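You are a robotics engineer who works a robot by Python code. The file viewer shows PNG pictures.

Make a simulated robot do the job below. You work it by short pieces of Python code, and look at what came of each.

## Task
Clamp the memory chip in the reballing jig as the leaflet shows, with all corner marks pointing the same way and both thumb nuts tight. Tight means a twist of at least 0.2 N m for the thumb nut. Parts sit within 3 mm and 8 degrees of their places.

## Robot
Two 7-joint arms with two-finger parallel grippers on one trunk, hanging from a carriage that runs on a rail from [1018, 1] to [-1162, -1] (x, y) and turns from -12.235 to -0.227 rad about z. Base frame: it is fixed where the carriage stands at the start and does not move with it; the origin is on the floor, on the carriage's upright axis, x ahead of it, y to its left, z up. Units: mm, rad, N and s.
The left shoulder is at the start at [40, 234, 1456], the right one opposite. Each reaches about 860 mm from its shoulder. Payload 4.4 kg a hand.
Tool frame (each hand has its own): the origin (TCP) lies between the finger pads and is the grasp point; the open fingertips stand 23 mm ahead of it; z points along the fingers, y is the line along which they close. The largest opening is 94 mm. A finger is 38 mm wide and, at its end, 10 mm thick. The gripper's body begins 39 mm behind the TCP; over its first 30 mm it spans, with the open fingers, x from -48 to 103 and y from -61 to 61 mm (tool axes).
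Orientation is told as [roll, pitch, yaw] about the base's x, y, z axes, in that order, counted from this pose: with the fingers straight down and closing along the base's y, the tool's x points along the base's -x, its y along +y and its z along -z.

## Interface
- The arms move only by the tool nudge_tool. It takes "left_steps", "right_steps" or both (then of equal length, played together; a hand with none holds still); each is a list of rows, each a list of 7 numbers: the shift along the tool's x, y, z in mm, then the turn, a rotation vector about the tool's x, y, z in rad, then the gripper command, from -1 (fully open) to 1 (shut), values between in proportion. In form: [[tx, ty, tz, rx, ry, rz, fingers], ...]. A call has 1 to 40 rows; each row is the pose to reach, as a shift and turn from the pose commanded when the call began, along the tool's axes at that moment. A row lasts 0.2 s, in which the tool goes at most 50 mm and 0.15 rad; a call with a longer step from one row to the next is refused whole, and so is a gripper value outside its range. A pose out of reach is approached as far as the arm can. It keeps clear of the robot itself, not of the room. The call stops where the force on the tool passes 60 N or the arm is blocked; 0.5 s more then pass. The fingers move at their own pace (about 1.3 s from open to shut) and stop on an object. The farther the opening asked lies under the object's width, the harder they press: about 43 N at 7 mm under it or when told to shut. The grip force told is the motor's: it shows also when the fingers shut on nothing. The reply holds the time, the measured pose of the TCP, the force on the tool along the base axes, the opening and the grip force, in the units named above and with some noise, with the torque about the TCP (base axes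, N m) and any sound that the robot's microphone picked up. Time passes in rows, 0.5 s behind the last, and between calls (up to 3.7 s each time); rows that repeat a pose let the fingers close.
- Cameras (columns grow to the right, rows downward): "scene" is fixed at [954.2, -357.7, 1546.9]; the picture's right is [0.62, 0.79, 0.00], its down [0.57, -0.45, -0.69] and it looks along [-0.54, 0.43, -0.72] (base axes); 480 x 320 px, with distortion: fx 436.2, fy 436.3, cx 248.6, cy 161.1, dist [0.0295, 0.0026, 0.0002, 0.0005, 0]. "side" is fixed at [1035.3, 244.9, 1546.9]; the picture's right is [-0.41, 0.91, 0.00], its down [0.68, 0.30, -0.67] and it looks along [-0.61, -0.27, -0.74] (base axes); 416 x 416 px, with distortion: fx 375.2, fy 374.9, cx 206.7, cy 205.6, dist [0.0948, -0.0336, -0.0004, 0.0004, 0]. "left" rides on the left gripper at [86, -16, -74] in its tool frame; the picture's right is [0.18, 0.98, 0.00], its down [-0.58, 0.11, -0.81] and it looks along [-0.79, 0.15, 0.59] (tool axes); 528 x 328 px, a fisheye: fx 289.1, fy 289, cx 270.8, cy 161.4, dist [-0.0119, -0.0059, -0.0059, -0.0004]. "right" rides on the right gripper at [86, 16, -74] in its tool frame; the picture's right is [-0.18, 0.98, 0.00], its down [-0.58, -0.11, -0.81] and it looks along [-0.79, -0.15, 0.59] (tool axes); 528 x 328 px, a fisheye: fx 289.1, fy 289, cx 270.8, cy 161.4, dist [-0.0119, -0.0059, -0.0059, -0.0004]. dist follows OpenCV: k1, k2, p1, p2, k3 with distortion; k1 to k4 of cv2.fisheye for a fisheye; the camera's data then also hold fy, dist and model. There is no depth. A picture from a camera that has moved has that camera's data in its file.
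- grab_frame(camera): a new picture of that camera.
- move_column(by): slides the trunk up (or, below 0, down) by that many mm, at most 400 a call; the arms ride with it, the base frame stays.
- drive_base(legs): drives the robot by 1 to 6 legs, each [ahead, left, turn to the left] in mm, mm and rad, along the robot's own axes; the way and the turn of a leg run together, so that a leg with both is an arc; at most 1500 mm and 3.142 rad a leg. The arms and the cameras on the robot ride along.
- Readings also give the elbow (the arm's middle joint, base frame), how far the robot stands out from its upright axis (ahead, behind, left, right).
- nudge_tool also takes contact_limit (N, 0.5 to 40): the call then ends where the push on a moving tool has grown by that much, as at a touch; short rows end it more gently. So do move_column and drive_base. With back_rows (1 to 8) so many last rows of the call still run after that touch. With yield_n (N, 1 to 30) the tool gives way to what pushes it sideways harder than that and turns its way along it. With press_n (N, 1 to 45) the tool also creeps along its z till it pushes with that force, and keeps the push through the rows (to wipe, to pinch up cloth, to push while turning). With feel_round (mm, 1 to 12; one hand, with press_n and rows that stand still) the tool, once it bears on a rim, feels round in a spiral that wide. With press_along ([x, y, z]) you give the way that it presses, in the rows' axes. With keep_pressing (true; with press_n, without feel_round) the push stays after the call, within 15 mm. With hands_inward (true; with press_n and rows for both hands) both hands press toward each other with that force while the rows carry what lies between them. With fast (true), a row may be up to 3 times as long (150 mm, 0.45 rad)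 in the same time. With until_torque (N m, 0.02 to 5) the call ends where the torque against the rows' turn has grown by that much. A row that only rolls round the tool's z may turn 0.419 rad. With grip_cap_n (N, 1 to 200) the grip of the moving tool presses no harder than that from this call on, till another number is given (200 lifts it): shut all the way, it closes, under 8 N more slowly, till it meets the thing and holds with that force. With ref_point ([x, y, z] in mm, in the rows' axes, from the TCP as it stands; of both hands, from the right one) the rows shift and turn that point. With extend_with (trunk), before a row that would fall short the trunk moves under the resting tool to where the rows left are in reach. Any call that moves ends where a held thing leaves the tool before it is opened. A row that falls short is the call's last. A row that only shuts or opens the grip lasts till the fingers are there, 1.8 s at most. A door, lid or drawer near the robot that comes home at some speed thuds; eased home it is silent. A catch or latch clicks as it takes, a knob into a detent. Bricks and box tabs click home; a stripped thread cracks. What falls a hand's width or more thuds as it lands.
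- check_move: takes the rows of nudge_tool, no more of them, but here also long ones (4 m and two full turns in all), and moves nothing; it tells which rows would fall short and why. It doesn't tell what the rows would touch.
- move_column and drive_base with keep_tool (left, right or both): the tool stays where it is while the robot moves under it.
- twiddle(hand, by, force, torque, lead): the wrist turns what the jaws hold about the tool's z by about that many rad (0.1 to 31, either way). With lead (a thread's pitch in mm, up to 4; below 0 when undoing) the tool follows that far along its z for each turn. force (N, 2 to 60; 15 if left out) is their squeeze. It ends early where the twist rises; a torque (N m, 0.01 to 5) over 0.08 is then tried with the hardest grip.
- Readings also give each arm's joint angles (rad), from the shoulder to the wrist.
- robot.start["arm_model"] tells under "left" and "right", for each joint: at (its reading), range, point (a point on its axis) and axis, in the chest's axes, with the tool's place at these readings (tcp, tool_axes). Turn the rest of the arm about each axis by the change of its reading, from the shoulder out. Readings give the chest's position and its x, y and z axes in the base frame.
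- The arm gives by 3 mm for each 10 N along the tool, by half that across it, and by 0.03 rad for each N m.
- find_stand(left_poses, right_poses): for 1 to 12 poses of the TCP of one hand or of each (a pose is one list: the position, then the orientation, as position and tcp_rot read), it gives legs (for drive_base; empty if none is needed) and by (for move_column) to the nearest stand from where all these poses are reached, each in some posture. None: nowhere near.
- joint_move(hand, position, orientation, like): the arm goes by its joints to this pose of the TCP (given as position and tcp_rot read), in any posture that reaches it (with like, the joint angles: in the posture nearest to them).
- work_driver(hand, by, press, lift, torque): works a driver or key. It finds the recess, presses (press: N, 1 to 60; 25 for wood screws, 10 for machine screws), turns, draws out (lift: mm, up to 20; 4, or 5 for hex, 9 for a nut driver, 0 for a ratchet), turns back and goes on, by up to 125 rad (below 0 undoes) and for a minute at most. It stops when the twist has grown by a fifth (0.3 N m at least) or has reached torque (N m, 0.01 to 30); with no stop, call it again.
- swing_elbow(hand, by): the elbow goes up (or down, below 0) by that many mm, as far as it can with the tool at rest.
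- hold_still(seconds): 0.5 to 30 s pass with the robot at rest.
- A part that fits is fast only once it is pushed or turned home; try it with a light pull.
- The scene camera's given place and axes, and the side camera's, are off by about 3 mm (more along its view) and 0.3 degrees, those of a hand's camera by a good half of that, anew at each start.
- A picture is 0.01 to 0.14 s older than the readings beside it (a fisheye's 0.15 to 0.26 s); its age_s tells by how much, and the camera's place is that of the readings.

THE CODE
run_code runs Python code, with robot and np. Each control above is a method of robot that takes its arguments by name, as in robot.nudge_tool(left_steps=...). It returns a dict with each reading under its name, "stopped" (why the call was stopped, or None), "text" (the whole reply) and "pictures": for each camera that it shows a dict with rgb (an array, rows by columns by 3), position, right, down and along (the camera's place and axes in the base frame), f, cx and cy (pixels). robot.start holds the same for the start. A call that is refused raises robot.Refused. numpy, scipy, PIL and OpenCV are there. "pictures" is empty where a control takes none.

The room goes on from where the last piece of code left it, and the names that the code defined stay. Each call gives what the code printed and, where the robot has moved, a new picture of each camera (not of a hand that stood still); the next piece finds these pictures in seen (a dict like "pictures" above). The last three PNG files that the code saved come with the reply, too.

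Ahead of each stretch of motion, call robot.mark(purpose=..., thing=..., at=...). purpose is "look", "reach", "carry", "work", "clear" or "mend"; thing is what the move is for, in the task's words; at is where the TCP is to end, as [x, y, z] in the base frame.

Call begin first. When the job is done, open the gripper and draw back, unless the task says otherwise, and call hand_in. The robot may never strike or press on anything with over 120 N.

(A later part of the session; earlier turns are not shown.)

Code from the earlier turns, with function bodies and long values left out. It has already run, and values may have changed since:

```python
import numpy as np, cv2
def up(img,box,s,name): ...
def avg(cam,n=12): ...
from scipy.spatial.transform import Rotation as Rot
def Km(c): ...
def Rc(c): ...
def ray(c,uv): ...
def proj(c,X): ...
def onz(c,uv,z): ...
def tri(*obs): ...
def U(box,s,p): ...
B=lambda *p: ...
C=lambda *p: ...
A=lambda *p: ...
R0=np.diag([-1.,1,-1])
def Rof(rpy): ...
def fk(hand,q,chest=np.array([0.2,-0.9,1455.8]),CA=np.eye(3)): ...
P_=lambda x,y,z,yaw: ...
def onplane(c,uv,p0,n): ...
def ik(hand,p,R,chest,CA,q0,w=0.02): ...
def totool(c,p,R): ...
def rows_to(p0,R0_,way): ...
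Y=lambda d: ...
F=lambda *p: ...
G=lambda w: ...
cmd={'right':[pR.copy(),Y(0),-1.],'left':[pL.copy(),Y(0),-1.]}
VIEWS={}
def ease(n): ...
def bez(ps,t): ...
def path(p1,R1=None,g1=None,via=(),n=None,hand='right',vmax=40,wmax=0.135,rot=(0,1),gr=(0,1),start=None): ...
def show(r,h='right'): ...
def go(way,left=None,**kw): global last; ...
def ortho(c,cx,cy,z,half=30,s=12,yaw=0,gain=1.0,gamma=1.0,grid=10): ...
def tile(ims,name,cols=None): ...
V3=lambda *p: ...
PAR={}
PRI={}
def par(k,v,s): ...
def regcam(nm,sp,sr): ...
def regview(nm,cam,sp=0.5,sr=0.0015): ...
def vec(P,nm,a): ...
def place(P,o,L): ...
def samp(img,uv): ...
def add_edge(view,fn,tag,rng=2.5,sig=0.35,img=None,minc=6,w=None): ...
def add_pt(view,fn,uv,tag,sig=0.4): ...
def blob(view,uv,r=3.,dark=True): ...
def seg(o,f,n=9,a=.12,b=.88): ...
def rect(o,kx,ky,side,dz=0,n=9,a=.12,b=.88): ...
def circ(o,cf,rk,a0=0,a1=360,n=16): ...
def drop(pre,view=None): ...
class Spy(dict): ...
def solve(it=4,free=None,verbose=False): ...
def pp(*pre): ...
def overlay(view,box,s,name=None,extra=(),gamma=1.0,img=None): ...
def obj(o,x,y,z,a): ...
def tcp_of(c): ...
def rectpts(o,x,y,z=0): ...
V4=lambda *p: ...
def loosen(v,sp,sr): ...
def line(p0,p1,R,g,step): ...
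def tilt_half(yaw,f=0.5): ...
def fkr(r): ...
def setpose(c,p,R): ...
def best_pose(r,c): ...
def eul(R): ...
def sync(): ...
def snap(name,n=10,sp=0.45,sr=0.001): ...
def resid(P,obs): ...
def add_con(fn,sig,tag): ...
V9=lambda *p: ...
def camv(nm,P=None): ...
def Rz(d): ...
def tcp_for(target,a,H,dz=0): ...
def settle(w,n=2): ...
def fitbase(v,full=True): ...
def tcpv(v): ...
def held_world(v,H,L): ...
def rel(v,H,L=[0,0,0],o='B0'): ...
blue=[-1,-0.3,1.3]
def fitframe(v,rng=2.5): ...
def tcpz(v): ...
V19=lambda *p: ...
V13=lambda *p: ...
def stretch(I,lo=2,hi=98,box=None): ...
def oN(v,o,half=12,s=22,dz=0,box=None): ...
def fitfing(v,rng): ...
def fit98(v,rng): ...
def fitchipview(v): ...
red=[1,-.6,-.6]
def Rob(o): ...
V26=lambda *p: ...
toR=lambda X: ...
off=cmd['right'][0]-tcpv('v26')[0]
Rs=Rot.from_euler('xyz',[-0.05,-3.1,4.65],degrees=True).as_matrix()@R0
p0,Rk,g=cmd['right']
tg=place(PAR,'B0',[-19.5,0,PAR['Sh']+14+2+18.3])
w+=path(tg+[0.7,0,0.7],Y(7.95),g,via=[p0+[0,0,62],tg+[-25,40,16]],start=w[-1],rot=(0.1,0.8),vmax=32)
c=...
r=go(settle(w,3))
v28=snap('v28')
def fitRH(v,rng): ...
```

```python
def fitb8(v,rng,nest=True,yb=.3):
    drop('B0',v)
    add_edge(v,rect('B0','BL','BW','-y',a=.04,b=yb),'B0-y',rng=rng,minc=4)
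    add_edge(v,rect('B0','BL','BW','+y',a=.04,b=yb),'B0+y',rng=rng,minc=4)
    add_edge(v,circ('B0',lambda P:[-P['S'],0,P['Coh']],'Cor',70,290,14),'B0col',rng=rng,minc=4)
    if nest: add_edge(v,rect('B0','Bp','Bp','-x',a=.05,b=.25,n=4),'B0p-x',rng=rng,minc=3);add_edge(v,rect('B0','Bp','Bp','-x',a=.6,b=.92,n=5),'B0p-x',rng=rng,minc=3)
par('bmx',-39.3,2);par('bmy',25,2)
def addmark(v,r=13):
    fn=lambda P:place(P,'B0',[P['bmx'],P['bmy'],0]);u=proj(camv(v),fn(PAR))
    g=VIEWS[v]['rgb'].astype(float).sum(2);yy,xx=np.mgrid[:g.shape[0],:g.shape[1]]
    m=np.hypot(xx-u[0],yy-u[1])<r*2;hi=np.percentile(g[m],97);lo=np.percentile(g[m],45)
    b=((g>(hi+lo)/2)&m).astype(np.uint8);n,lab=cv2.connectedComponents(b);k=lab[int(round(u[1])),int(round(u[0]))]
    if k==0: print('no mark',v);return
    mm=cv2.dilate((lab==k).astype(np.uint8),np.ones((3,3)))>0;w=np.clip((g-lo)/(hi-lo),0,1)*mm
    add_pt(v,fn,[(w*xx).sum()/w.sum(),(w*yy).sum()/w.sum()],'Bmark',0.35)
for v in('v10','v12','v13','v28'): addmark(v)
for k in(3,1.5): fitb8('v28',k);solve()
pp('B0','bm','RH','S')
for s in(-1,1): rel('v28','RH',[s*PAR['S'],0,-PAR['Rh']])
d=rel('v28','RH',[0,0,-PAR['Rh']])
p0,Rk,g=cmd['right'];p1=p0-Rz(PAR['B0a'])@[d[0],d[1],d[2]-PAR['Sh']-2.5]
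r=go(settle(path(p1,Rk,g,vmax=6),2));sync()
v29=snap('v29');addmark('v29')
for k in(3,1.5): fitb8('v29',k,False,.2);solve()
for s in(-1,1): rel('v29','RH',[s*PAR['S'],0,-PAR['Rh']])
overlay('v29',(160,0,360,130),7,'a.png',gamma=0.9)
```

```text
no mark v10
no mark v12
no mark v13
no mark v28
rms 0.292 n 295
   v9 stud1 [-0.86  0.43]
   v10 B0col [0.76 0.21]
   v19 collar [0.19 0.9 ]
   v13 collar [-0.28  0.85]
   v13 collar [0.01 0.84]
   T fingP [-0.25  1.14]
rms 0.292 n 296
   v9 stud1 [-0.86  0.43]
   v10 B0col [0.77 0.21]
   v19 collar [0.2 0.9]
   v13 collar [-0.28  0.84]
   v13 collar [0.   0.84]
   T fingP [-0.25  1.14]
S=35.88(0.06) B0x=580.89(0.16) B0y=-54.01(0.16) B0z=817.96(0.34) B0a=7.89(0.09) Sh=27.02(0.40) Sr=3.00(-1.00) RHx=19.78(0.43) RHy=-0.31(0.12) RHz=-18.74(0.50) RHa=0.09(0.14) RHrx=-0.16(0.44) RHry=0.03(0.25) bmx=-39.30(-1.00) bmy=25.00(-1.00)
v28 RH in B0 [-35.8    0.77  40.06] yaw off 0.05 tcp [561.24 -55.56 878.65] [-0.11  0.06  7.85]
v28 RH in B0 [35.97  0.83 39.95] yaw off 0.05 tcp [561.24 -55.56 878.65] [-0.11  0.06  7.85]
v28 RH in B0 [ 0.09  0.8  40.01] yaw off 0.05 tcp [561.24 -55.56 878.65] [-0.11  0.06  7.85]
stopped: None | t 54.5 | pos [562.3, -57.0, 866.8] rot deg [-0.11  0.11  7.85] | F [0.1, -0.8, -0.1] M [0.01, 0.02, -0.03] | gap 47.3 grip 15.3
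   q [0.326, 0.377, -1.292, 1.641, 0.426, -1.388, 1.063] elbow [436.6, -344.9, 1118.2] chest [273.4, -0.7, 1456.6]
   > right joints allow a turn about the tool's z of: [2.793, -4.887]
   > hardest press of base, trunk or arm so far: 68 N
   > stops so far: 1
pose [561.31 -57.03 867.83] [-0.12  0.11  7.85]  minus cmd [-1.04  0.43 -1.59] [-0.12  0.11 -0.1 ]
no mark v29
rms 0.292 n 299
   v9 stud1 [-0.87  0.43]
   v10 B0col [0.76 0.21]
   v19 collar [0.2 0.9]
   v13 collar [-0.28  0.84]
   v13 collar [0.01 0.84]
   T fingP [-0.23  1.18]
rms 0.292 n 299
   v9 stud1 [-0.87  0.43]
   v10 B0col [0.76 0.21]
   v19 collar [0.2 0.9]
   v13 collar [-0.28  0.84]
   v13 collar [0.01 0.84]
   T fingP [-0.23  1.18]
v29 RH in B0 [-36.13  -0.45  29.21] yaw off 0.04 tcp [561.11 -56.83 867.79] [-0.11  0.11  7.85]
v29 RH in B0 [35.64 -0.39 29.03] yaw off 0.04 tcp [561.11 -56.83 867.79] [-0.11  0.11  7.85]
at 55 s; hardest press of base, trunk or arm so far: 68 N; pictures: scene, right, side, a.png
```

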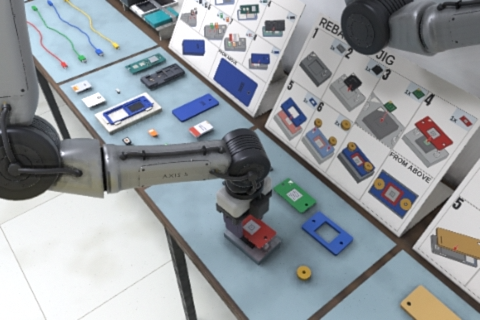

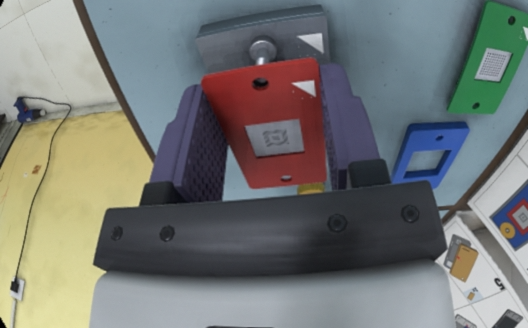

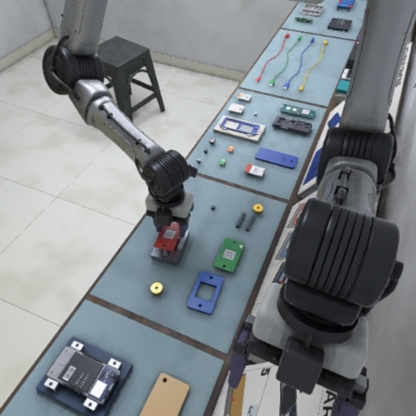

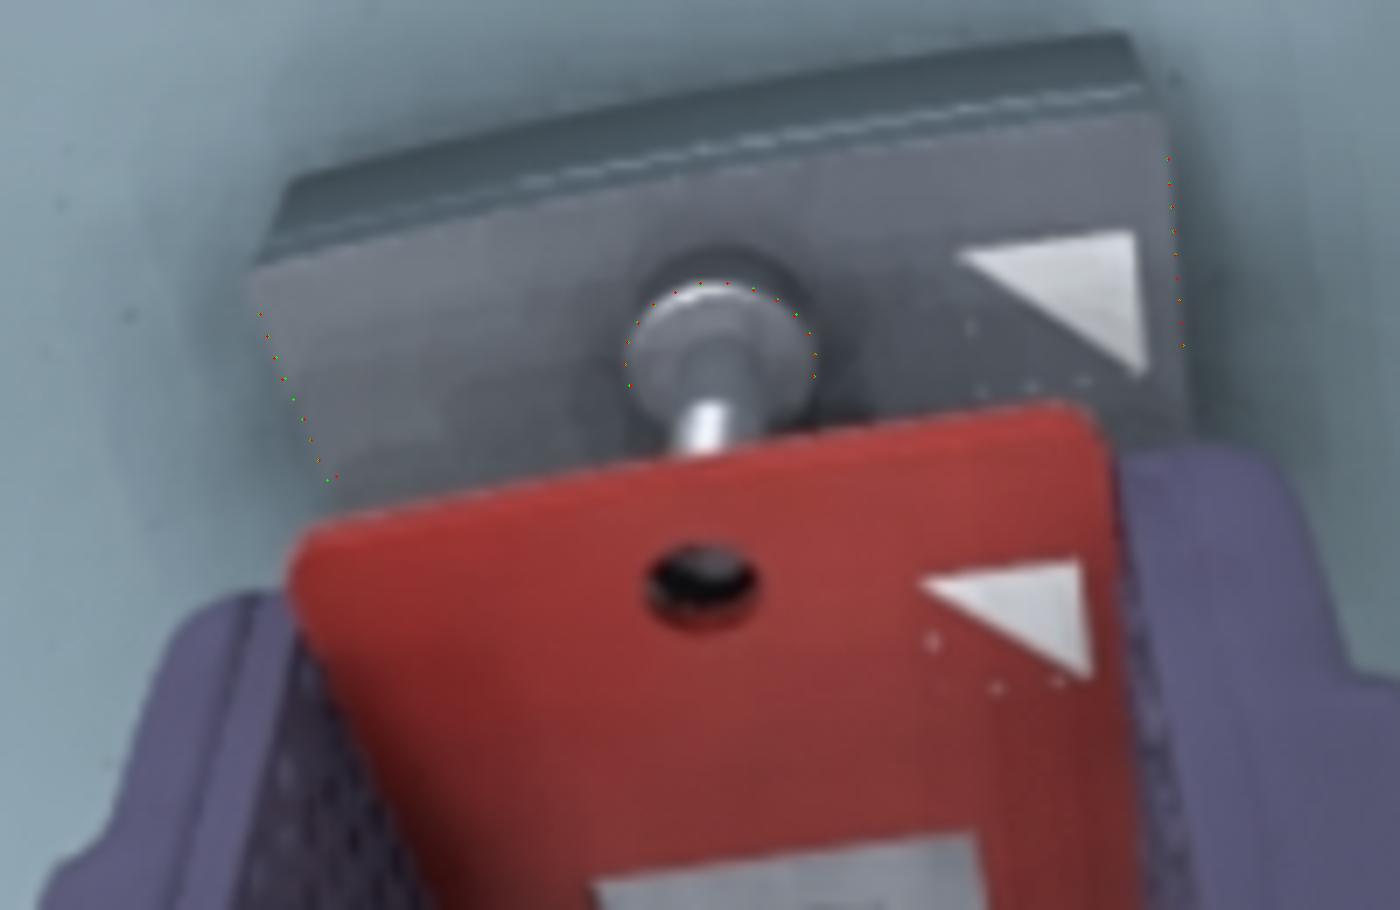

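```python
p0,Rk,g=cmd['right'];p1=p0+Rz(PAR['B0a'])@[0.25,0.4,-0.6]
w=[(p1,Rk,g)]+line(p1,p1+[0,0,-5],Rk,g,1.25)+line(p1+[0,0,-5],p1+[0,0,-20],Rk,g,2.5)+line(p1+[0,0,-20],p1+[0,0,-27],Rk,g,1.0)
r=go(w,contact_limit=3.5);sync()
v30=snap('v30')
overlay('v30',(130,0,400,200),5,'a.png',[rectpts('B0',PAR['BL'],PAR['BW']),held_world('v30','RH',[[-44,-24,0],[-44,24,0],[44,24,0],[44,-24,0],[-44,-24,0]])],gamma=0.9)
rel('v30','RH',[0,0,-PAR['Rh']])
```

```text
stopped: stopped in row 17 (right hand): the force on the tool changed by as much as was asked; the commanded pose now lies on the row's line, as far along as the tool got | t 58.4 | pos [561.9, -56.8, 843.4] rot deg [-0.06  0.06  7.85] | F [-0.6, 0.9, -0.2] M [0.0, -0.02, 0.02] | gap 47.3 grip 15.0
   q [0.316, 0.354, -1.295, 1.555, 0.414, -1.323, 1.04] elbow [431.0, -335.6, 1114.7] chest [273.4, -0.7, 1456.5]
   > right joints allow a turn about the tool's z of: [2.793, -4.887]
   > hardest press of base, trunk or arm so far: 68 N
   > stops so far: 1
   > stopped in row 17 (right hand): the force on the tool changed by as much as was asked; the commanded pose now lies on the row's line, as far along as the tool got
pose [561.48 -57.15 844.77] [-0.05  0.06  7.87]  minus cmd [-0.42 -0.35  1.37] [-0.05  0.06 -0.08]
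v30 RH in B0 [ 0.09 -0.76  6.12] yaw off 0.06 tcp [561.48 -57.15 844.77] [-0.05  0.06  7.87]
at 58 s; hardest press of base, trunk or arm so far: 68 N; pictures: scene, right, side, a.png
```

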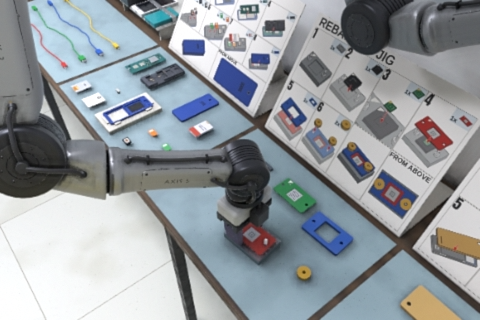

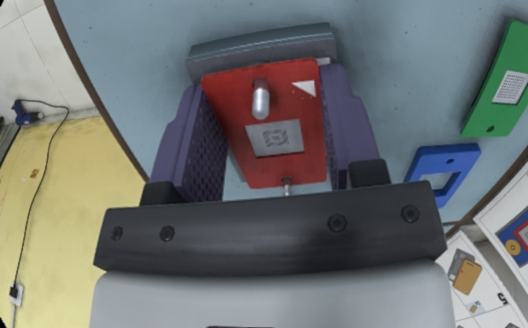

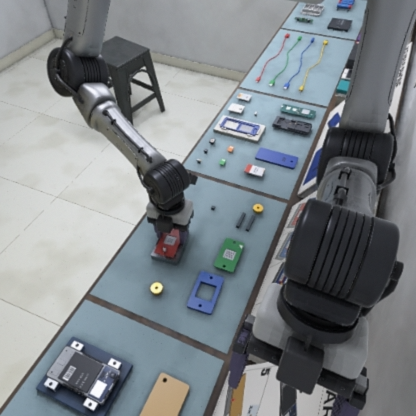

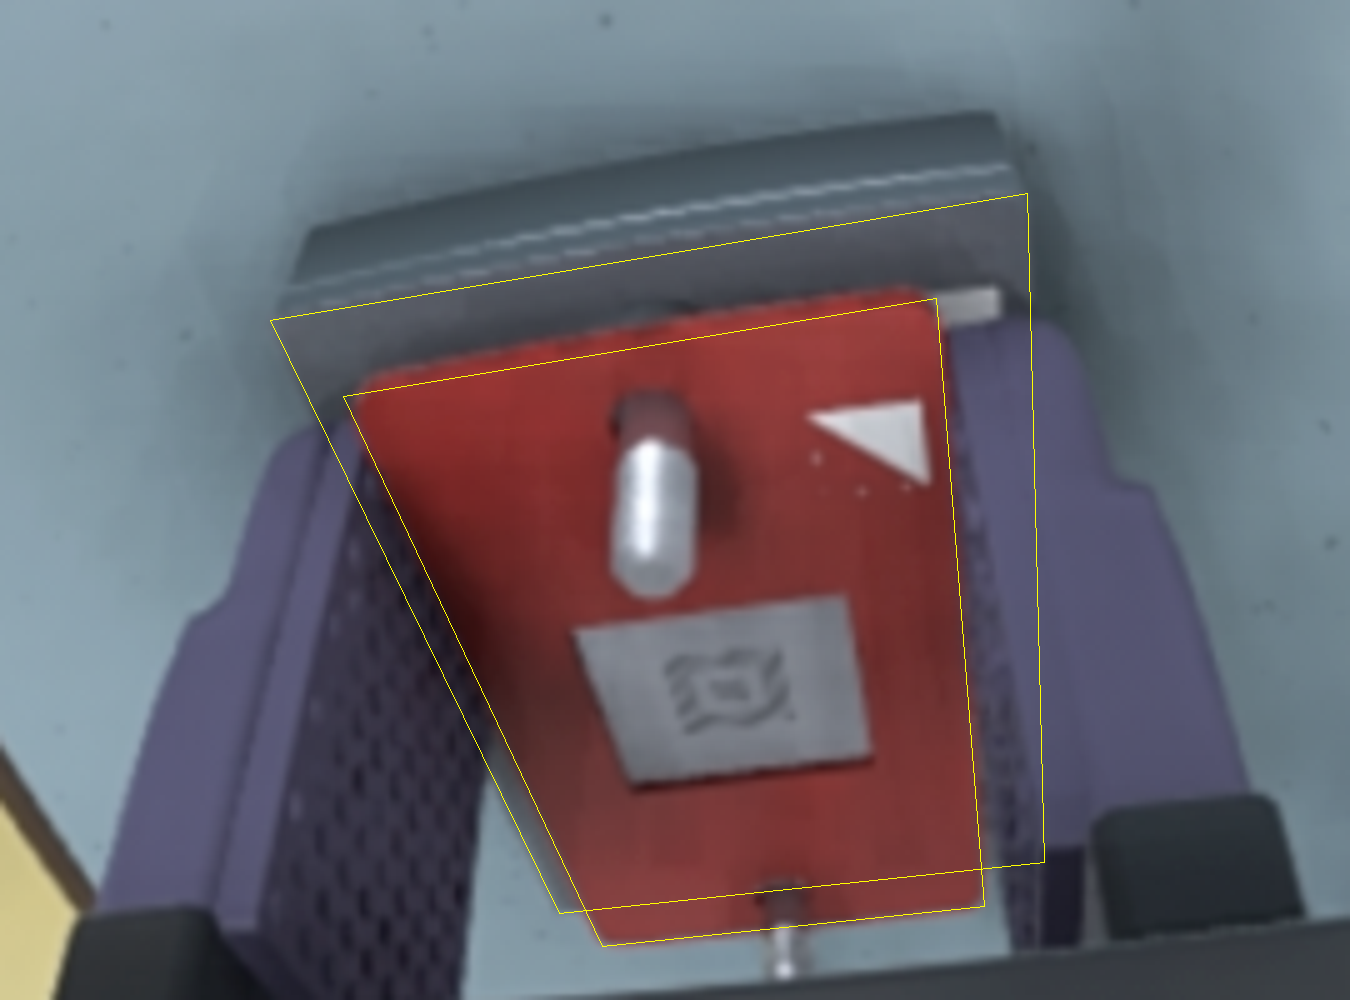

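```python
p0,Rk,g=cmd['right']
robot.mark(purpose='clear',thing='red stencil',at=[562,-56,875])
g2=G(68)
w=[(p0,Rk,g2)]+line(p0,p0+[0,0,26],Rk,g2,13)
r=go(w);sync()
v31=snap('v31',sp=1.5,sr=0.003)
if not r['stopped']:
    p0=cmd['right'][0]
    tg=place(PAR,'F0',[-17,0,23.35+14])
    robot.mark(purpose='reach',thing='blue clamp frame',at=[float(tg[0]),float(tg[1]),827])
    w=path(tg,Y(4.4),g2,via=[p0+[8,15,20],tg+[-10,-25,35]],vmax=36)
    for a,b,c in w: print(np.round(a),end=' ')
    r=go(settle(w,2));sync()
    v32=snap('v32')
    overlay('v32',(130,0,400,200),5,'a.png',[rectpts('F0',PAR['FL'],PAR['FW']),rectpts('F0',PAR['Fwx'],PAR['Fwy'])],gamma=0.9)
overlay('v31',(130,0,400,200),5,'b.png',gamma=0.9)
```

```text
stopped: None | t 59.9 | pos [563.0, -57.5, 870.2] rot deg [-0.06  0.11  7.85] | F [-0.3, 0.8, 0.4] M [0.0, 0.0, -0.02] | gap 68.4 grip 0.0
   q [0.321, 0.379, -1.281, 1.648, 0.424, -1.395, 1.056] elbow [434.6, -346.3, 1117.6] chest [273.3, -0.7, 1456.5]
   > right joints allow a turn about the tool's z of: [2.793, -4.887]
   > hardest press of base, trunk or arm so far: 68 N
   > stops so far: 1
pose [561.85 -58.04 870.6 ] [-0.06  0.09  7.87]  minus cmd [-0.05 -1.24  1.2 ] [-0.06  0.09 -0.08]
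[566. -50. 875.] [576. -35. 879.] [593. -10. 880.] [612.  20. 876.] [630.  46. 868.] [640.  65. 857.] [645.  74. 847.] stopped: None | t 61.8 | pos [646.1, 74.9, 847.3] rot deg [-0.06  0.34  4.64] | F [0.3, -1.0, 0.4] M [0.02, 0.04, -0.03] | gap 68.4 grip 0.1
   q [0.468, -0.047, -1.246, 1.061, 0.45, -1.295, 0.998] elbow [491.8, -189.3, 1126.0] chest [273.3, -0.9, 1456.3]
   > right joints allow a turn about the tool's z of: [1.571, -4.363]
   > hardest press of base, trunk or arm so far: 68 N
   > stops so far: 1
pose [645.6   74.2  848.52] [-0.    0.29  4.59]  minus cmd [0.66 0.27 1.35] [-0.    0.29  0.19]
at 62 s; hardest press of base, trunk or arm so far: 68 N; pictures: scene, right, side, a.png, b.png
```

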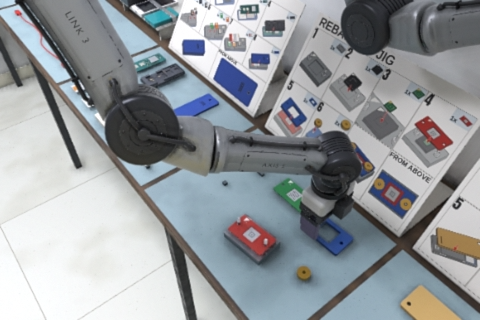

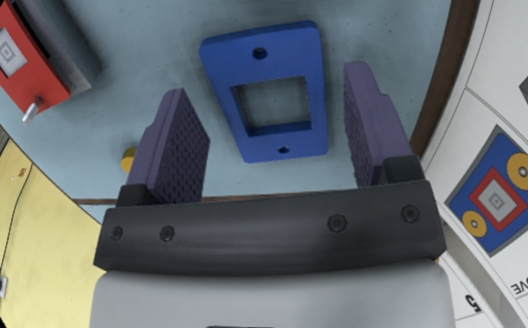

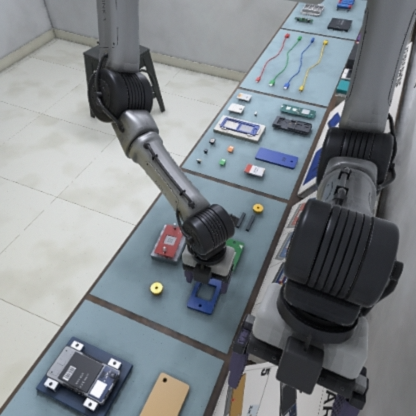

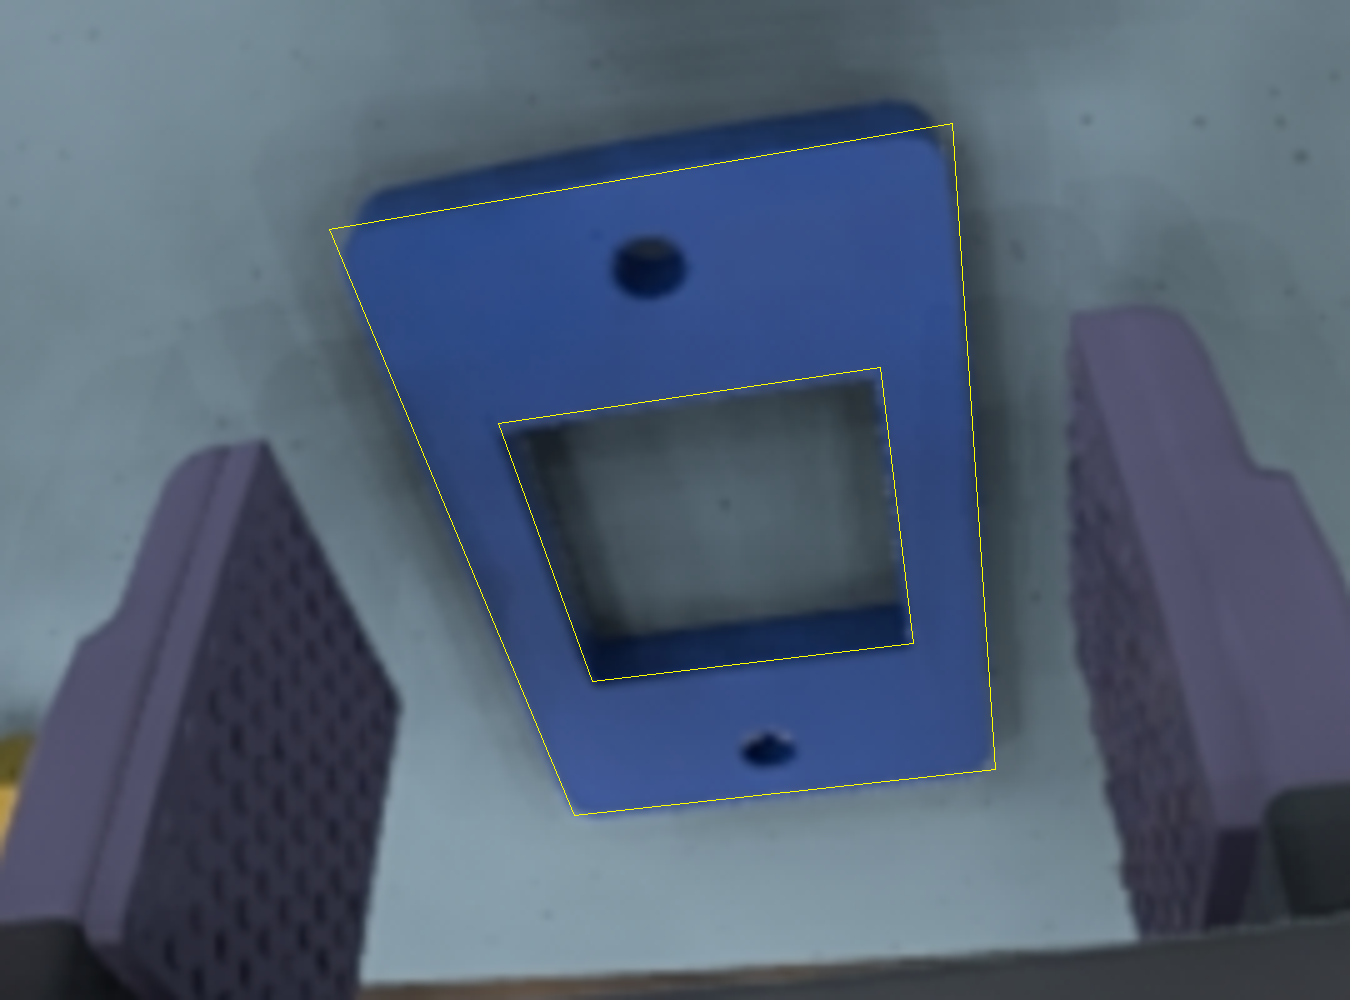

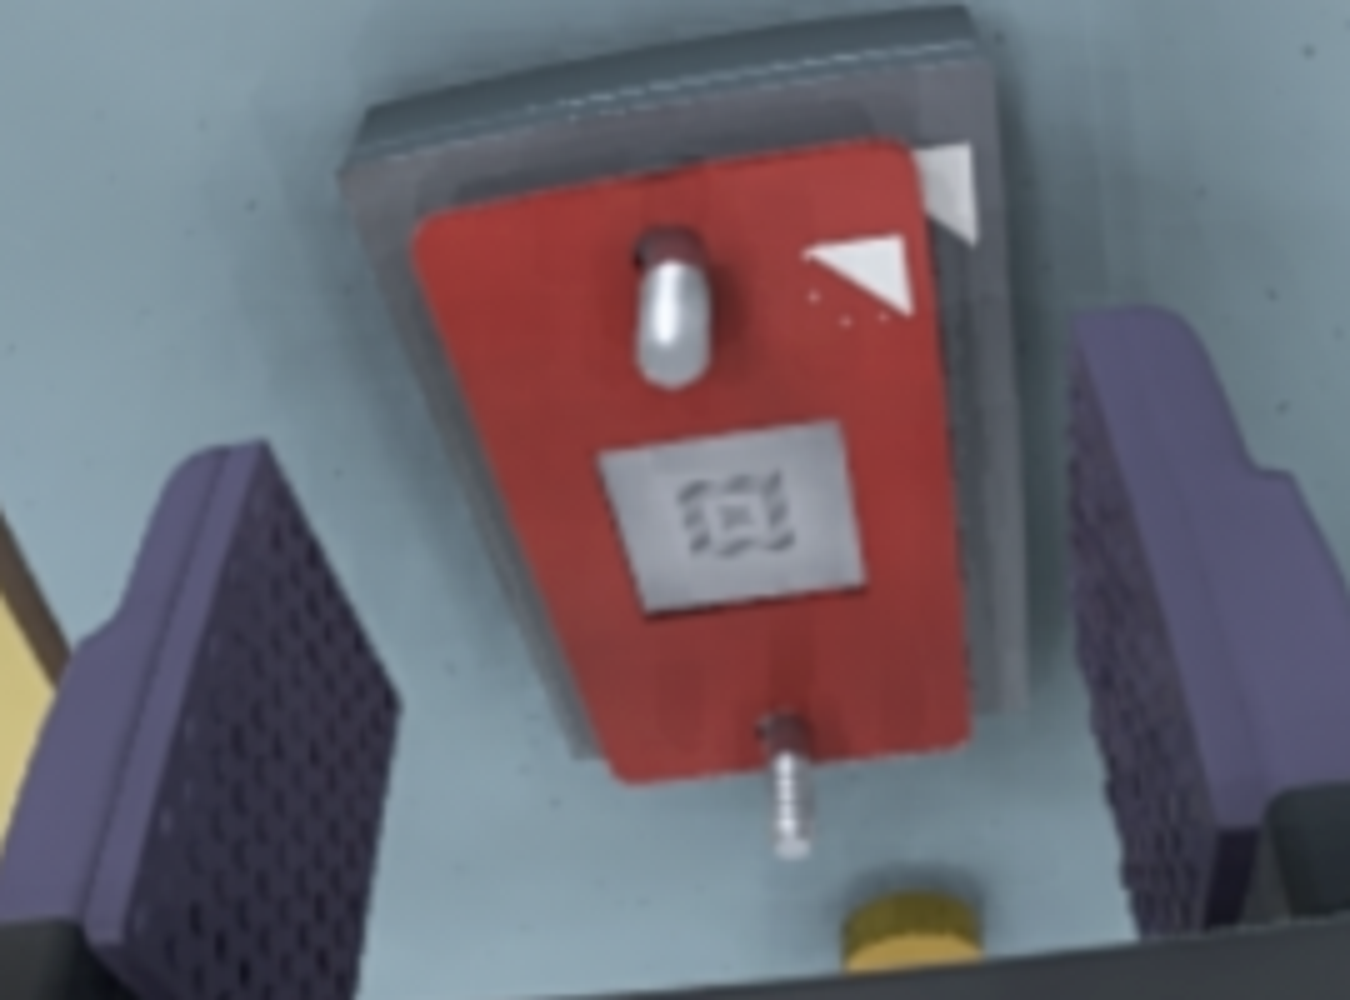

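```python
p0,Rk,g=cmd['right']
tg=np.array([p0[0]-0.2,p0[1]-0.1,826.6])
w=path(tg,Y(4.35),g,vmax=7)
r=go(w+[(tg,Y(4.35),G(49))]*3,grip_cap_n=25);sync()
v33=snap('v33')
if not r['stopped'] and 53<r['right_finger_gap']<57:
    p0,Rk,g=cmd['right']
    tg=place(PAR,'B0',[-17,0,PAR['Sh']+12+25.3])
    robot.mark(purpose='carry',thing='blue clamp frame onto the studs',at=[float(tg[0]),float(tg[1]),851])
    w=line(p0,p0+[0,0,5],Rk,g,5)
    w+=path(tg+[0.3,0,0.3],Y(7.95),g,via=[p0+[0,0,70],tg+[20,40,14]],start=w[-1],rot=(0.1,0.8),vmax=32)
    for a,b,c in w: print(np.round(a),end=' ')
    r=go(settle(w,3));sync()
    v34=snap('v34');VIEWS['H:v34']=v34
    obj('FH',17,0,-17.5,0);par('FHrx',0,1);par('FHry',0,1.5);PRI['FHy']=(0,0.25);PRI['FHa']=(0,0.4)
    overlay('v34',(130,0,400,200),5,'a.png',[rectpts('B0',PAR['BL'],PAR['BW']),held_world('v34','FH',[[-45.6,-28,0],[-45.6,28,0],[45.6,28,0],[45.6,-28,0],[-45.6,-28,0]])],gamma=0.9)
```

```text
stopped: None | t 64.4 | pos [646.0, 72.3, 826.6] rot deg [0.06 0.34 4.64] | F [0.4, 0.3, -0.8] M [-0.04, 0.05, 0.01] | gap 55.3 grip 24.1
   q [0.461, -0.072, -1.246, 0.967, 0.445, -1.225, 0.97] elbow [488.0, -179.6, 1126.7] chest [273.4, -0.7, 1456.3]
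   > right joints allow a turn about the tool's z of: [1.396, -4.363]
   > hardest press of base, trunk or arm so far: 68 N
   > stops so far: 1
pose [645.08  72.34 827.51] [0.07 0.25 4.66]  minus cmd [ 0.35 -1.49  0.91] [0.07 0.25 0.31]
[645.  74. 832.] [644.  72. 847.] [638.  64. 864.] [627.  47. 878.] [612.  24. 887.] [595.  -3. 890.] [581. -27. 889.] [570. -45. 886.] [564. -56. 883.] stopped: None | t 66.9 | pos [563.5, -56.5, 884.5] rot deg [0.29 0.   7.96] | F [-1.2, 0.1, -1.4] M [0.02, 0.07, -0.01] | gap 55.3 grip 24.1
   q [0.332, 0.389, -1.276, 1.695, 0.435, -1.429, 1.063] elbow [441.4, -350.5, 1119.9] chest [273.3, -0.8, 1456.2]
   > right joints allow a turn about the tool's z of: [2.793, -4.887]
   > hardest press of base, trunk or arm so far: 68 N
   > stops so far: 1
pose [563.56 -56.87 884.86] [ 0.22 -0.01  7.94]  minus cmd [-0.79 -0.5   2.28] [ 0.22 -0.01 -0.01]
at 67 s; hardest press of base, trunk or arm so far: 68 N; pictures: scene, right, side, a.png
```

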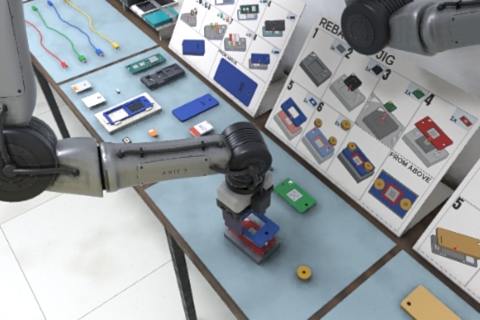

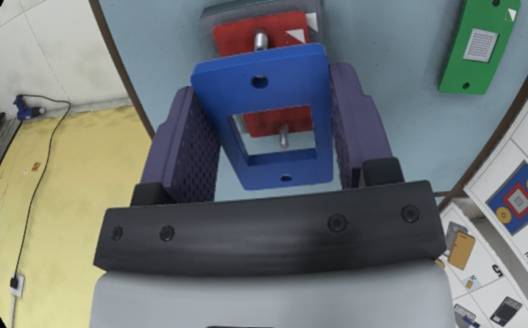

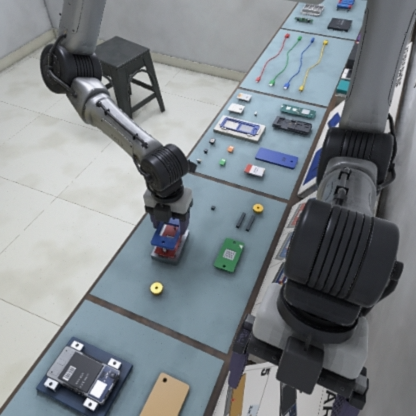

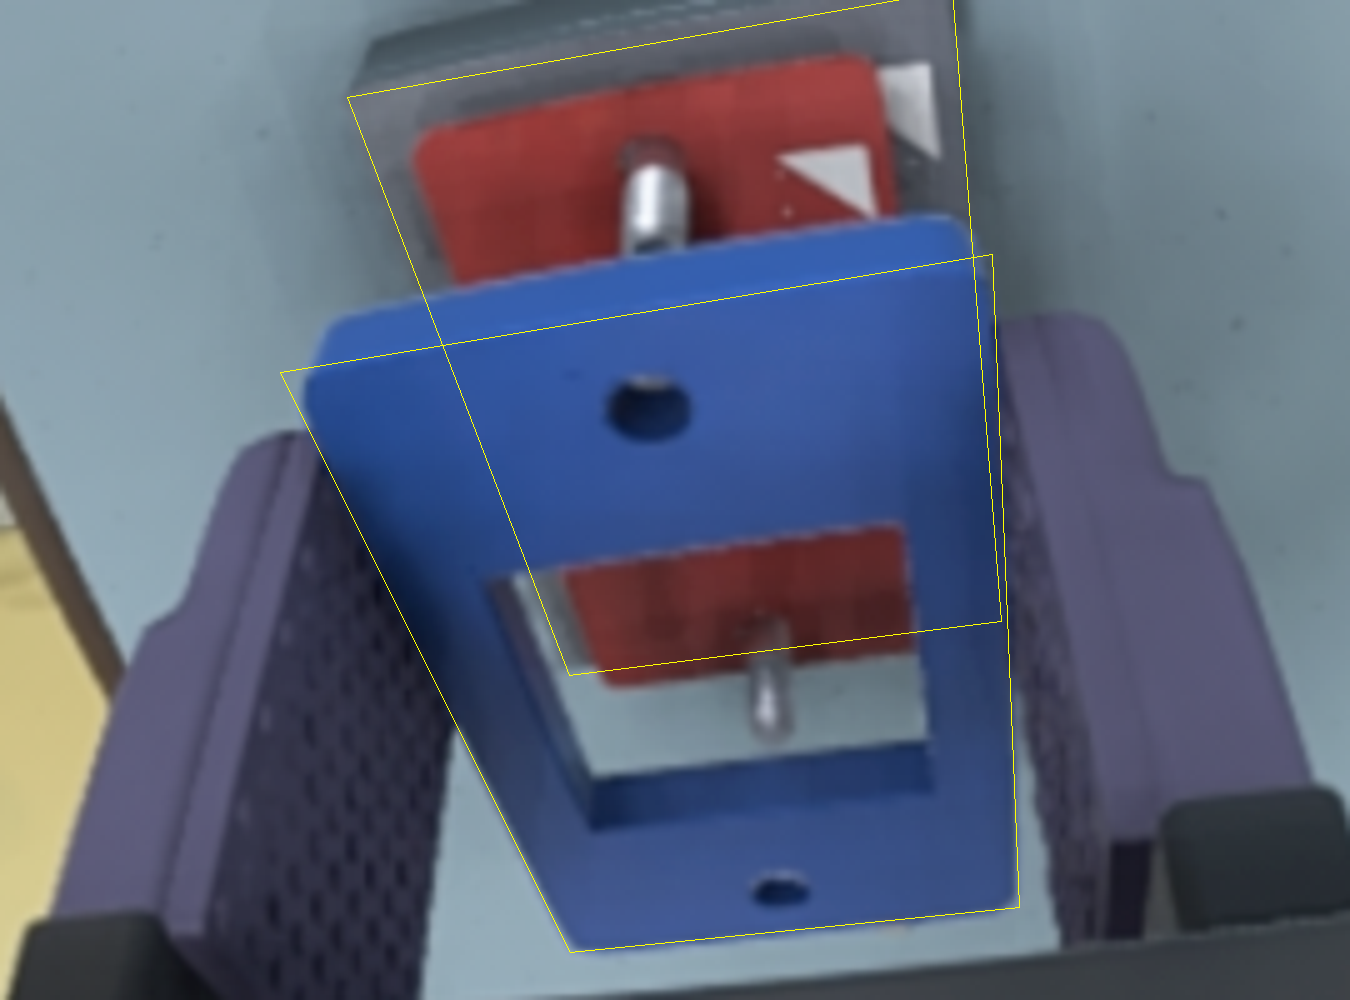

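```python
def fitFH(v,rng):
    drop('FH',v)
    add_edge(v,rect('FH','FL','FW','+x'),'FH+x',rng=rng,w=blue)
    for s in('-y','+y'): add_edge(v,rect('FH','FL','FW',s,a=.55,b=.92,n=8),'FH'+s,rng=rng,w=blue)
    add_edge(v,rect('FH','FL','FW','-x',dz=lambda P:-P['Fh']),'FH-xb',rng=rng,w=blue)
    add_edge(v,rect('FH','Fwx','Fwy','-x'),'FHw-x',rng=rng,w=blue)
    add_edge(v,rect('FH','Fwx','Fwy','+y',a=.05,b=.75),'FHw+y',rng=rng,w=blue)
    add_edge(v,rect('FH','Fwx','Fwy','+x',dz=lambda P:-P['Fh']),'FHw+xb',rng=rng,w=blue)
    add_edge(v,circ('FH',lambda P:[-P['S'],0,0],'Hr',-120,120,12),'FHh',rng=min(rng,2.5),w=[0,0,1])
    add_edge(v,circ('FH',lambda P:[P['S'],0,0],'Hr',-120,120,9),'FHh',rng=min(rng,2),w=[0,0,1])
PRI['FHz']=(-17.7,0.6)
obj('R1',PAR['B0x'],PAR['B0y'],825.7,7.9)
add_con(lambda P:np.array([P['R1x']-P['B0x'],P['R1y']-P['B0y'],(P['R1a']-P['B0a'])*0.6,P['R1z']-P['Rh']-P['B0z']-P['Coh']]),0.25,'kR1')
def fitjig(v,rng,yb=.25,far=True):
    drop('B0',v);drop('R1',v)
    add_edge(v,rect('B0','BL','BW','-y',a=.03,b=yb),'B0-y',rng=rng,minc=4)
    add_edge(v,rect('B0','BL','BW','+y',a=.03,b=yb),'B0+y',rng=rng,minc=4)
    add_edge(v,rect('R1','RL','RW','-x',dz=lambda P:-P['Rh']),'R1-xb',rng=rng,w=red)
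    if yb>.2:
        for s in('-y','+y'): add_edge(v,rect('R1','RL','RW',s,a=.05,b=yb-.03,n=5),'R1'+s,rng=rng,w=red)
    if far: add_edge(v,rect('R1','RL','RW','+x',a=.1,b=.8),'R1+x',rng=rng,w=red)
for k in(3.5,2,1.5):
    fitFH('H:v34',k);fitjig('v34',k);fitjig('v31',k,.9)
    drop('B0','v30');add_edge('v30',rect('B0','BL','BW','-y',a=.02,b=.13,n=5),'B0-y',rng=k,minc=3);add_edge('v30',rect('B0','BL','BW','+y',a=.02,b=.1,n=5),'B0+y',rng=k,minc=3)
    solve()
pp('FH','Fh','FL','FW','Hr','R1','B0')
for s in(-1,1): rel('v34','FH',[s*PAR['S'],0,-PAR['Fh']])
overlay('v34',(130,0,400,200),5,'b.png',gamma=0.9)
d=rel('v34','FH',[0,0,-PAR['Fh']])
p0,Rk,g=cmd['right'];p1=p0-Rz(PAR['B0a'])@[d[0],d[1],d[2]-PAR['Sh']-2.5]
r=go(settle(path(p1,Rk,g,vmax=6),2));sync()
v35=snap('v35')
overlay('v35',(130,0,400,200),5,'a.png',[rectpts('B0',PAR['BL'],PAR['BW']),rectpts('R1',PAR['RL'],PAR['RW'])],gamma=0.9)
```

```text
rms 0.334 n 323
   v9 stud1 [-0.85  0.45]
   v10 B0col [0.73 0.2 ]
   v19 collar [0.2  0.91]
   v13 collar [-0.27  0.86]
   v13 collar [0.01 0.82]
   T fingP [-0.29  1.07]
   v34 B0-y [1.95 2.05]
rms 0.297 n 323
   v9 stud1 [-0.86  0.45]
   v10 B0col [0.72 0.2 ]
   v19 collar [0.2  0.91]
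   v13 collar [-0.27  0.87]
   v13 collar [0.02 0.81]
   T fingP [-0.29  1.07]
rms 0.291 n 323
   v9 stud1 [-0.86  0.45]
   v10 B0col [0.72 0.2 ]
   v19 collar [0.2 0.9]
   v13 collar [-0.27  0.87]
   v13 collar [0.02 0.81]
   T fingP [-0.29  1.07]
FL=91.60(0.24) FW=55.93(0.12) B0x=580.86(0.16) B0y=-54.06(0.14) B0z=818.07(0.31) B0a=7.92(0.09) Fh=7.53(0.12) Hr=3.37(0.04) FHx=18.21(0.33) FHy=-0.18(0.10) FHz=-18.02(0.35) FHa=0.12(0.13) FHrx=0.23(0.33) FHry=-0.36(0.20) R1x=580.83(0.26) R1y=-54.61(0.18) R1z=825.70(0.38) R1a=7.92(0.17)
v34 FH in B0 [-34.91  -0.07  40.95] yaw off 0.15 tcp [563.72 -56.39 884.81] [ 0.24 -0.03  7.95]
v34 FH in B0 [36.85  0.12 41.44] yaw off 0.15 tcp [563.72 -56.39 884.81] [ 0.24 -0.03  7.95]
v34 FH in B0 [9.700e-01 2.000e-02 4.119e+01] yaw off 0.15 tcp [563.72 -56.39 884.81] [ 0.24 -0.03  7.95]
stopped: None | t 67.8 | pos [566.0, -56.6, 872.3] rot deg [0.29 0.   8.08] | F [0.0, 0.2, -1.1] M [0.01, -0.01, -0.01] | gap 55.3 grip 23.3
   q [0.325, 0.377, -1.279, 1.653, 0.426, -1.398, 1.054] elbow [437.9, -347.2, 1120.0] chest [273.4, -0.7, 1456.2]
   > right joints allow a turn about the tool's z of: [2.793, -4.887]
   > hardest press of base, trunk or arm so far: 68 N
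   > stops so far: 1
pose [564.5  -56.13 872.33] [ 0.27 -0.06  8.04]  minus cmd [1.1  0.4  1.46] [ 0.27 -0.06  0.09]
at 68 s; hardest press of base, trunk or arm so far: 68 N; pictures: scene, right, side, b.png, a.png
```

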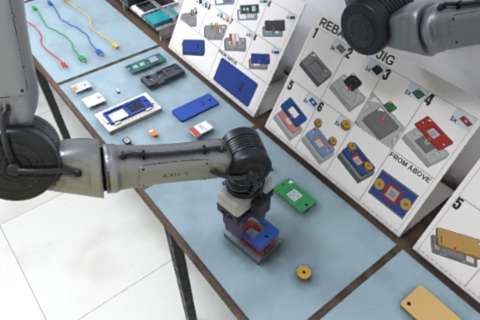

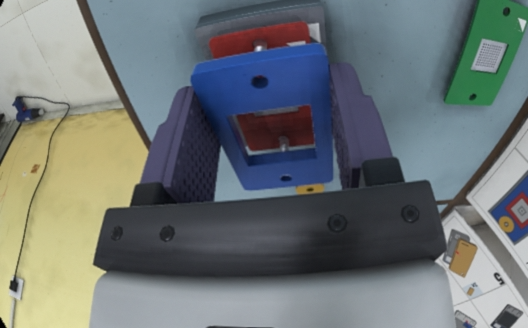

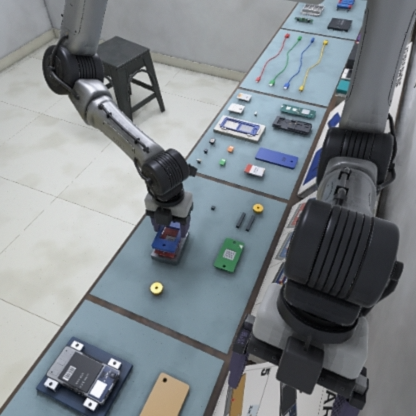

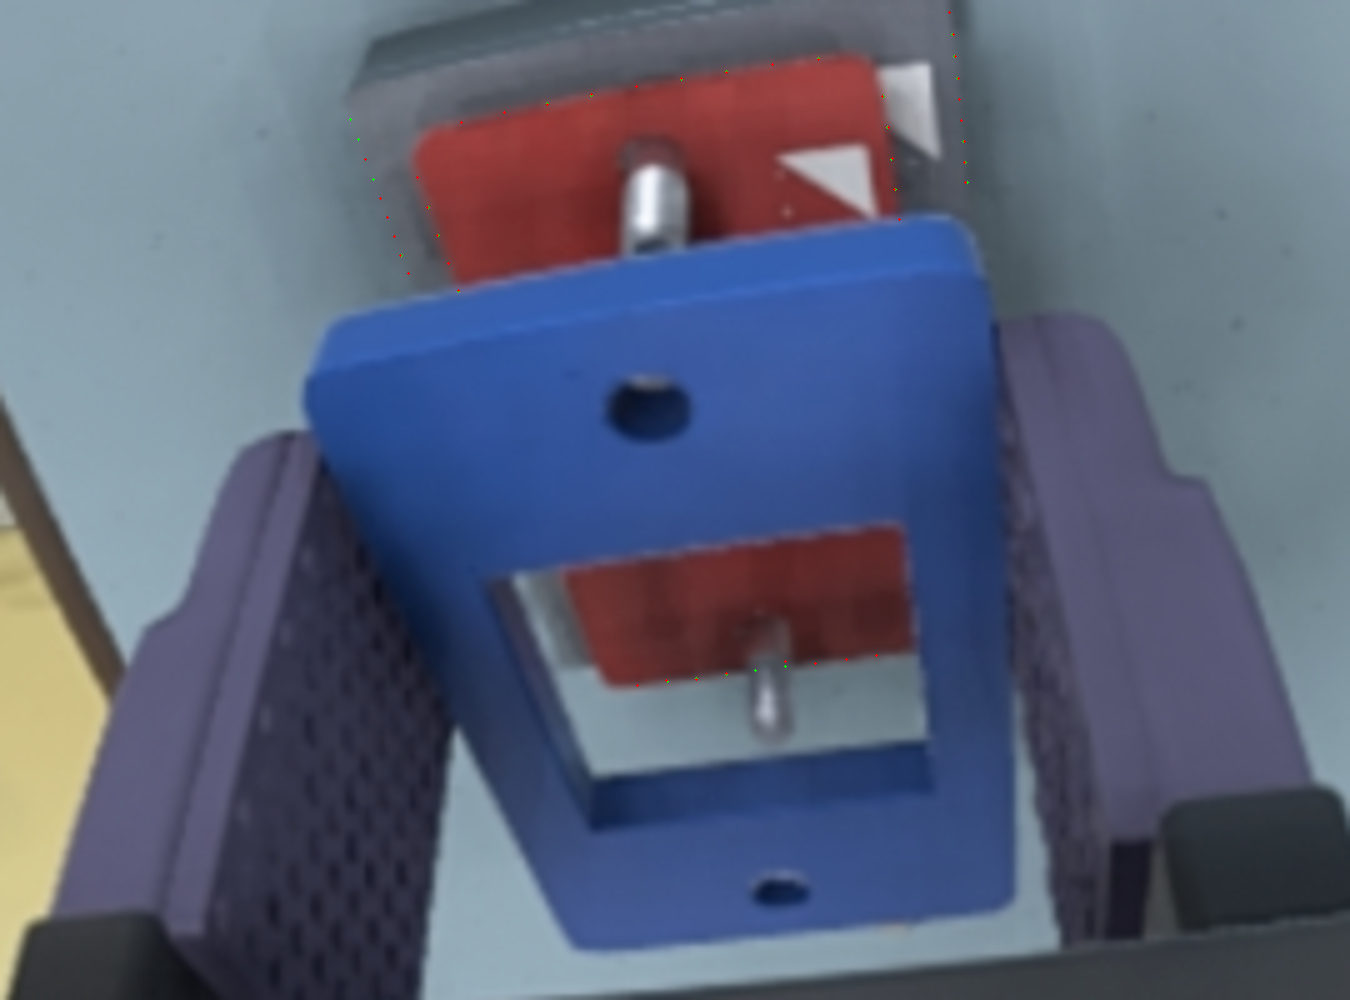

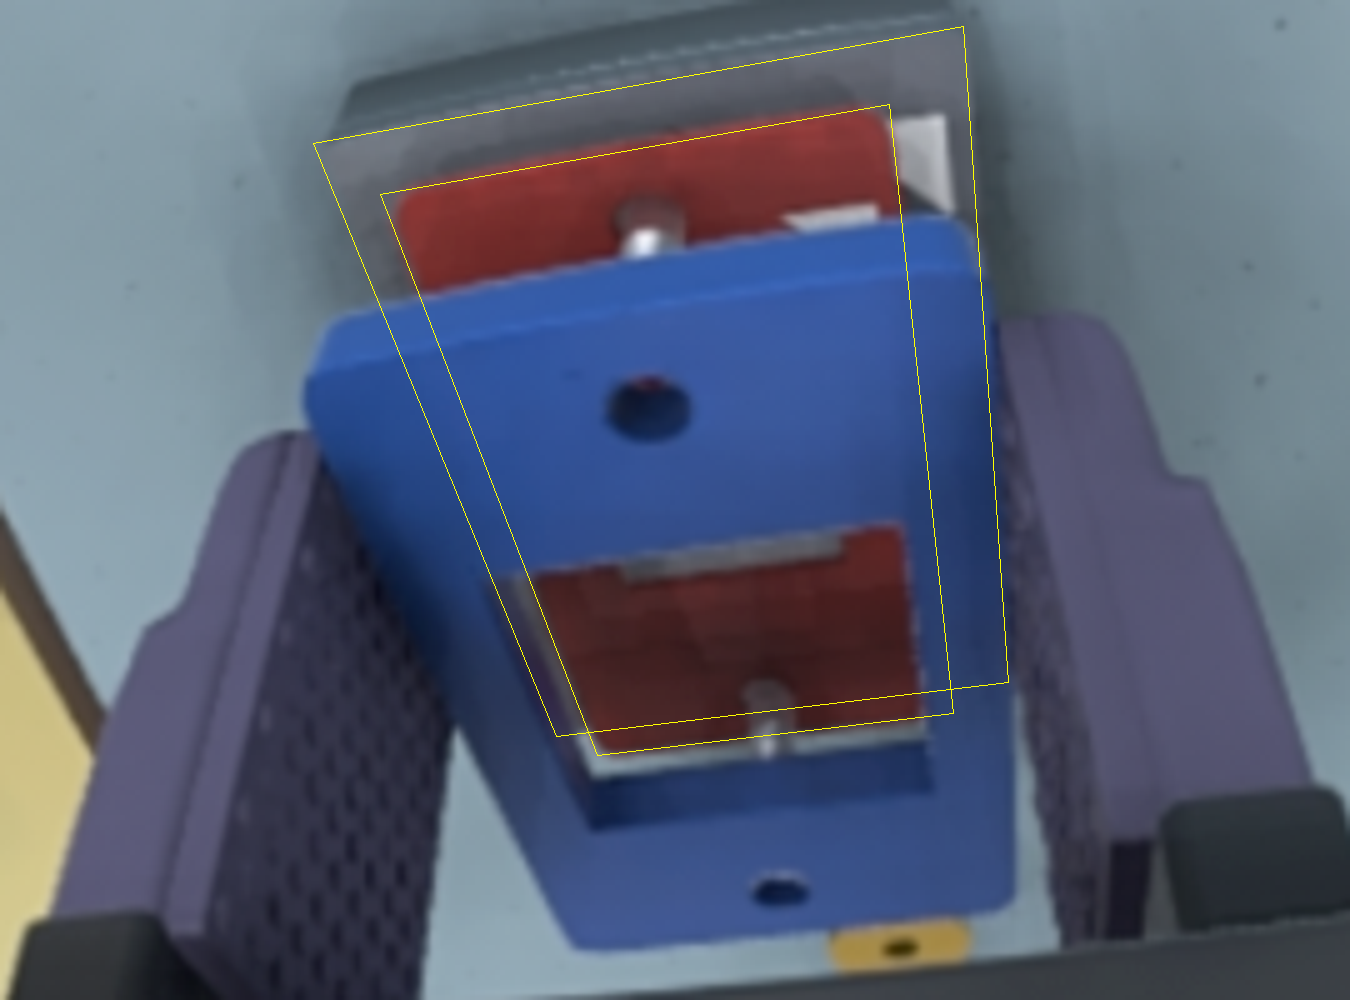

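```python
for k in(3,1.5): fitjig('v35',k,.21);solve()
for s in(-1,1): rel('v35','FH',[s*PAR['S'],0,-PAR['Fh']])
d=rel('v35','FH',[0,0,-PAR['Fh']])
if np.hypot(d[0],d[1])<1.6:
    p0,Rk,g=cmd['right'];p1=p0-Rz(PAR['B0a'])@[d[0],d[1],0.3]
    Rk=Y(7.8)
    w=[(p1,Rk,g)]*2+line(p1,p1+[0,0,-5],Rk,g,1.25)+line(p1+[0,0,-5],p1+[0,0,-18],Rk,g,2.6)+line(p1+[0,0,-18],p1+[0,0,-25],Rk,g,1.0)
    r=go(w,contact_limit=4);sync()
    v36=snap('v36')
    overlay('v36',(130,0,400,200),5,'a.png',[rectpts('B0',PAR['BL'],PAR['BW']),held_world('v36','FH',[[-45.8,-28,0],[-45.8,28,0],[45.8,28,0],[45.8,-28,0],[-45.8,-28,0]])],gamma=0.9)
    rel('v36','FH',[0,0,-PAR['Fh']])
```

```text
rms 0.313 n 329
   v9 stud1 [-0.85  0.47]
   v10 B0col [0.71 0.19]
   v19 collar [0.19 0.91]
   v13 collar [-0.27  0.88]
   v13 collar [0.02 0.81]
   T fingP [-0.24  1.12]
rms 0.292 n 329
   v9 stud1 [-0.84  0.46]
   v10 B0col [0.71 0.19]
   v19 collar [0.2  0.92]
   v13 collar [-0.27  0.88]
   v13 collar [0.01 0.82]
   T fingP [-0.25  1.11]
v35 FH in B0 [-34.87  -0.04  28.91] yaw off 0.24 tcp [563.79 -56.32 872.75] [ 0.26 -0.04  8.03]
v35 FH in B0 [36.88  0.26 29.42] yaw off 0.24 tcp [563.79 -56.32 872.75] [ 0.26 -0.04  8.03]
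v35 FH in B0 [ 1.    0.11 29.16] yaw off 0.24 tcp [563.79 -56.32 872.75] [ 0.26 -0.04  8.03]
stopped: stopped in row 14 (right hand): the force on the tool changed by as much as was asked; the commanded pose now lies on the row's line, as far along as the tool got | t 71.0 | pos [563.2, -57.4, 852.5] rot deg [0.29 0.11 8.08] | F [-0.3, 0.2, -0.5] M [-0.03, 0.02, 0.05] | gap 55.3 grip 23.9
   q [0.312, 0.361, -1.283, 1.585, 0.415, -1.344, 1.037] elbow [432.7, -338.6, 1112.7] chest [273.4, -0.7, 1456.2]
   > right joints allow a turn about the tool's z of: [2.793, -4.887]
   > hardest press of base, trunk or arm so far: 68 N
   > stops so far: 1
   > stopped in row 14 (right hand): the force on the tool changed by as much as was asked; the commanded pose now lies on the row's line, as far along as the tool got
pose [562.51 -56.95 852.07] [0.2  0.04 8.  ]  minus cmd [-0.69  0.45 -0.43] [0.2  0.04 0.2 ]
v36 FH in B0 [-0.39 -0.38  8.46] yaw off 0.21 tcp [562.51 -56.95 852.07] [0.2  0.04 8.  ]
at 71 s; hardest press of base, trunk or arm so far: 68 N; pictures: scene, right, side, a.png
```

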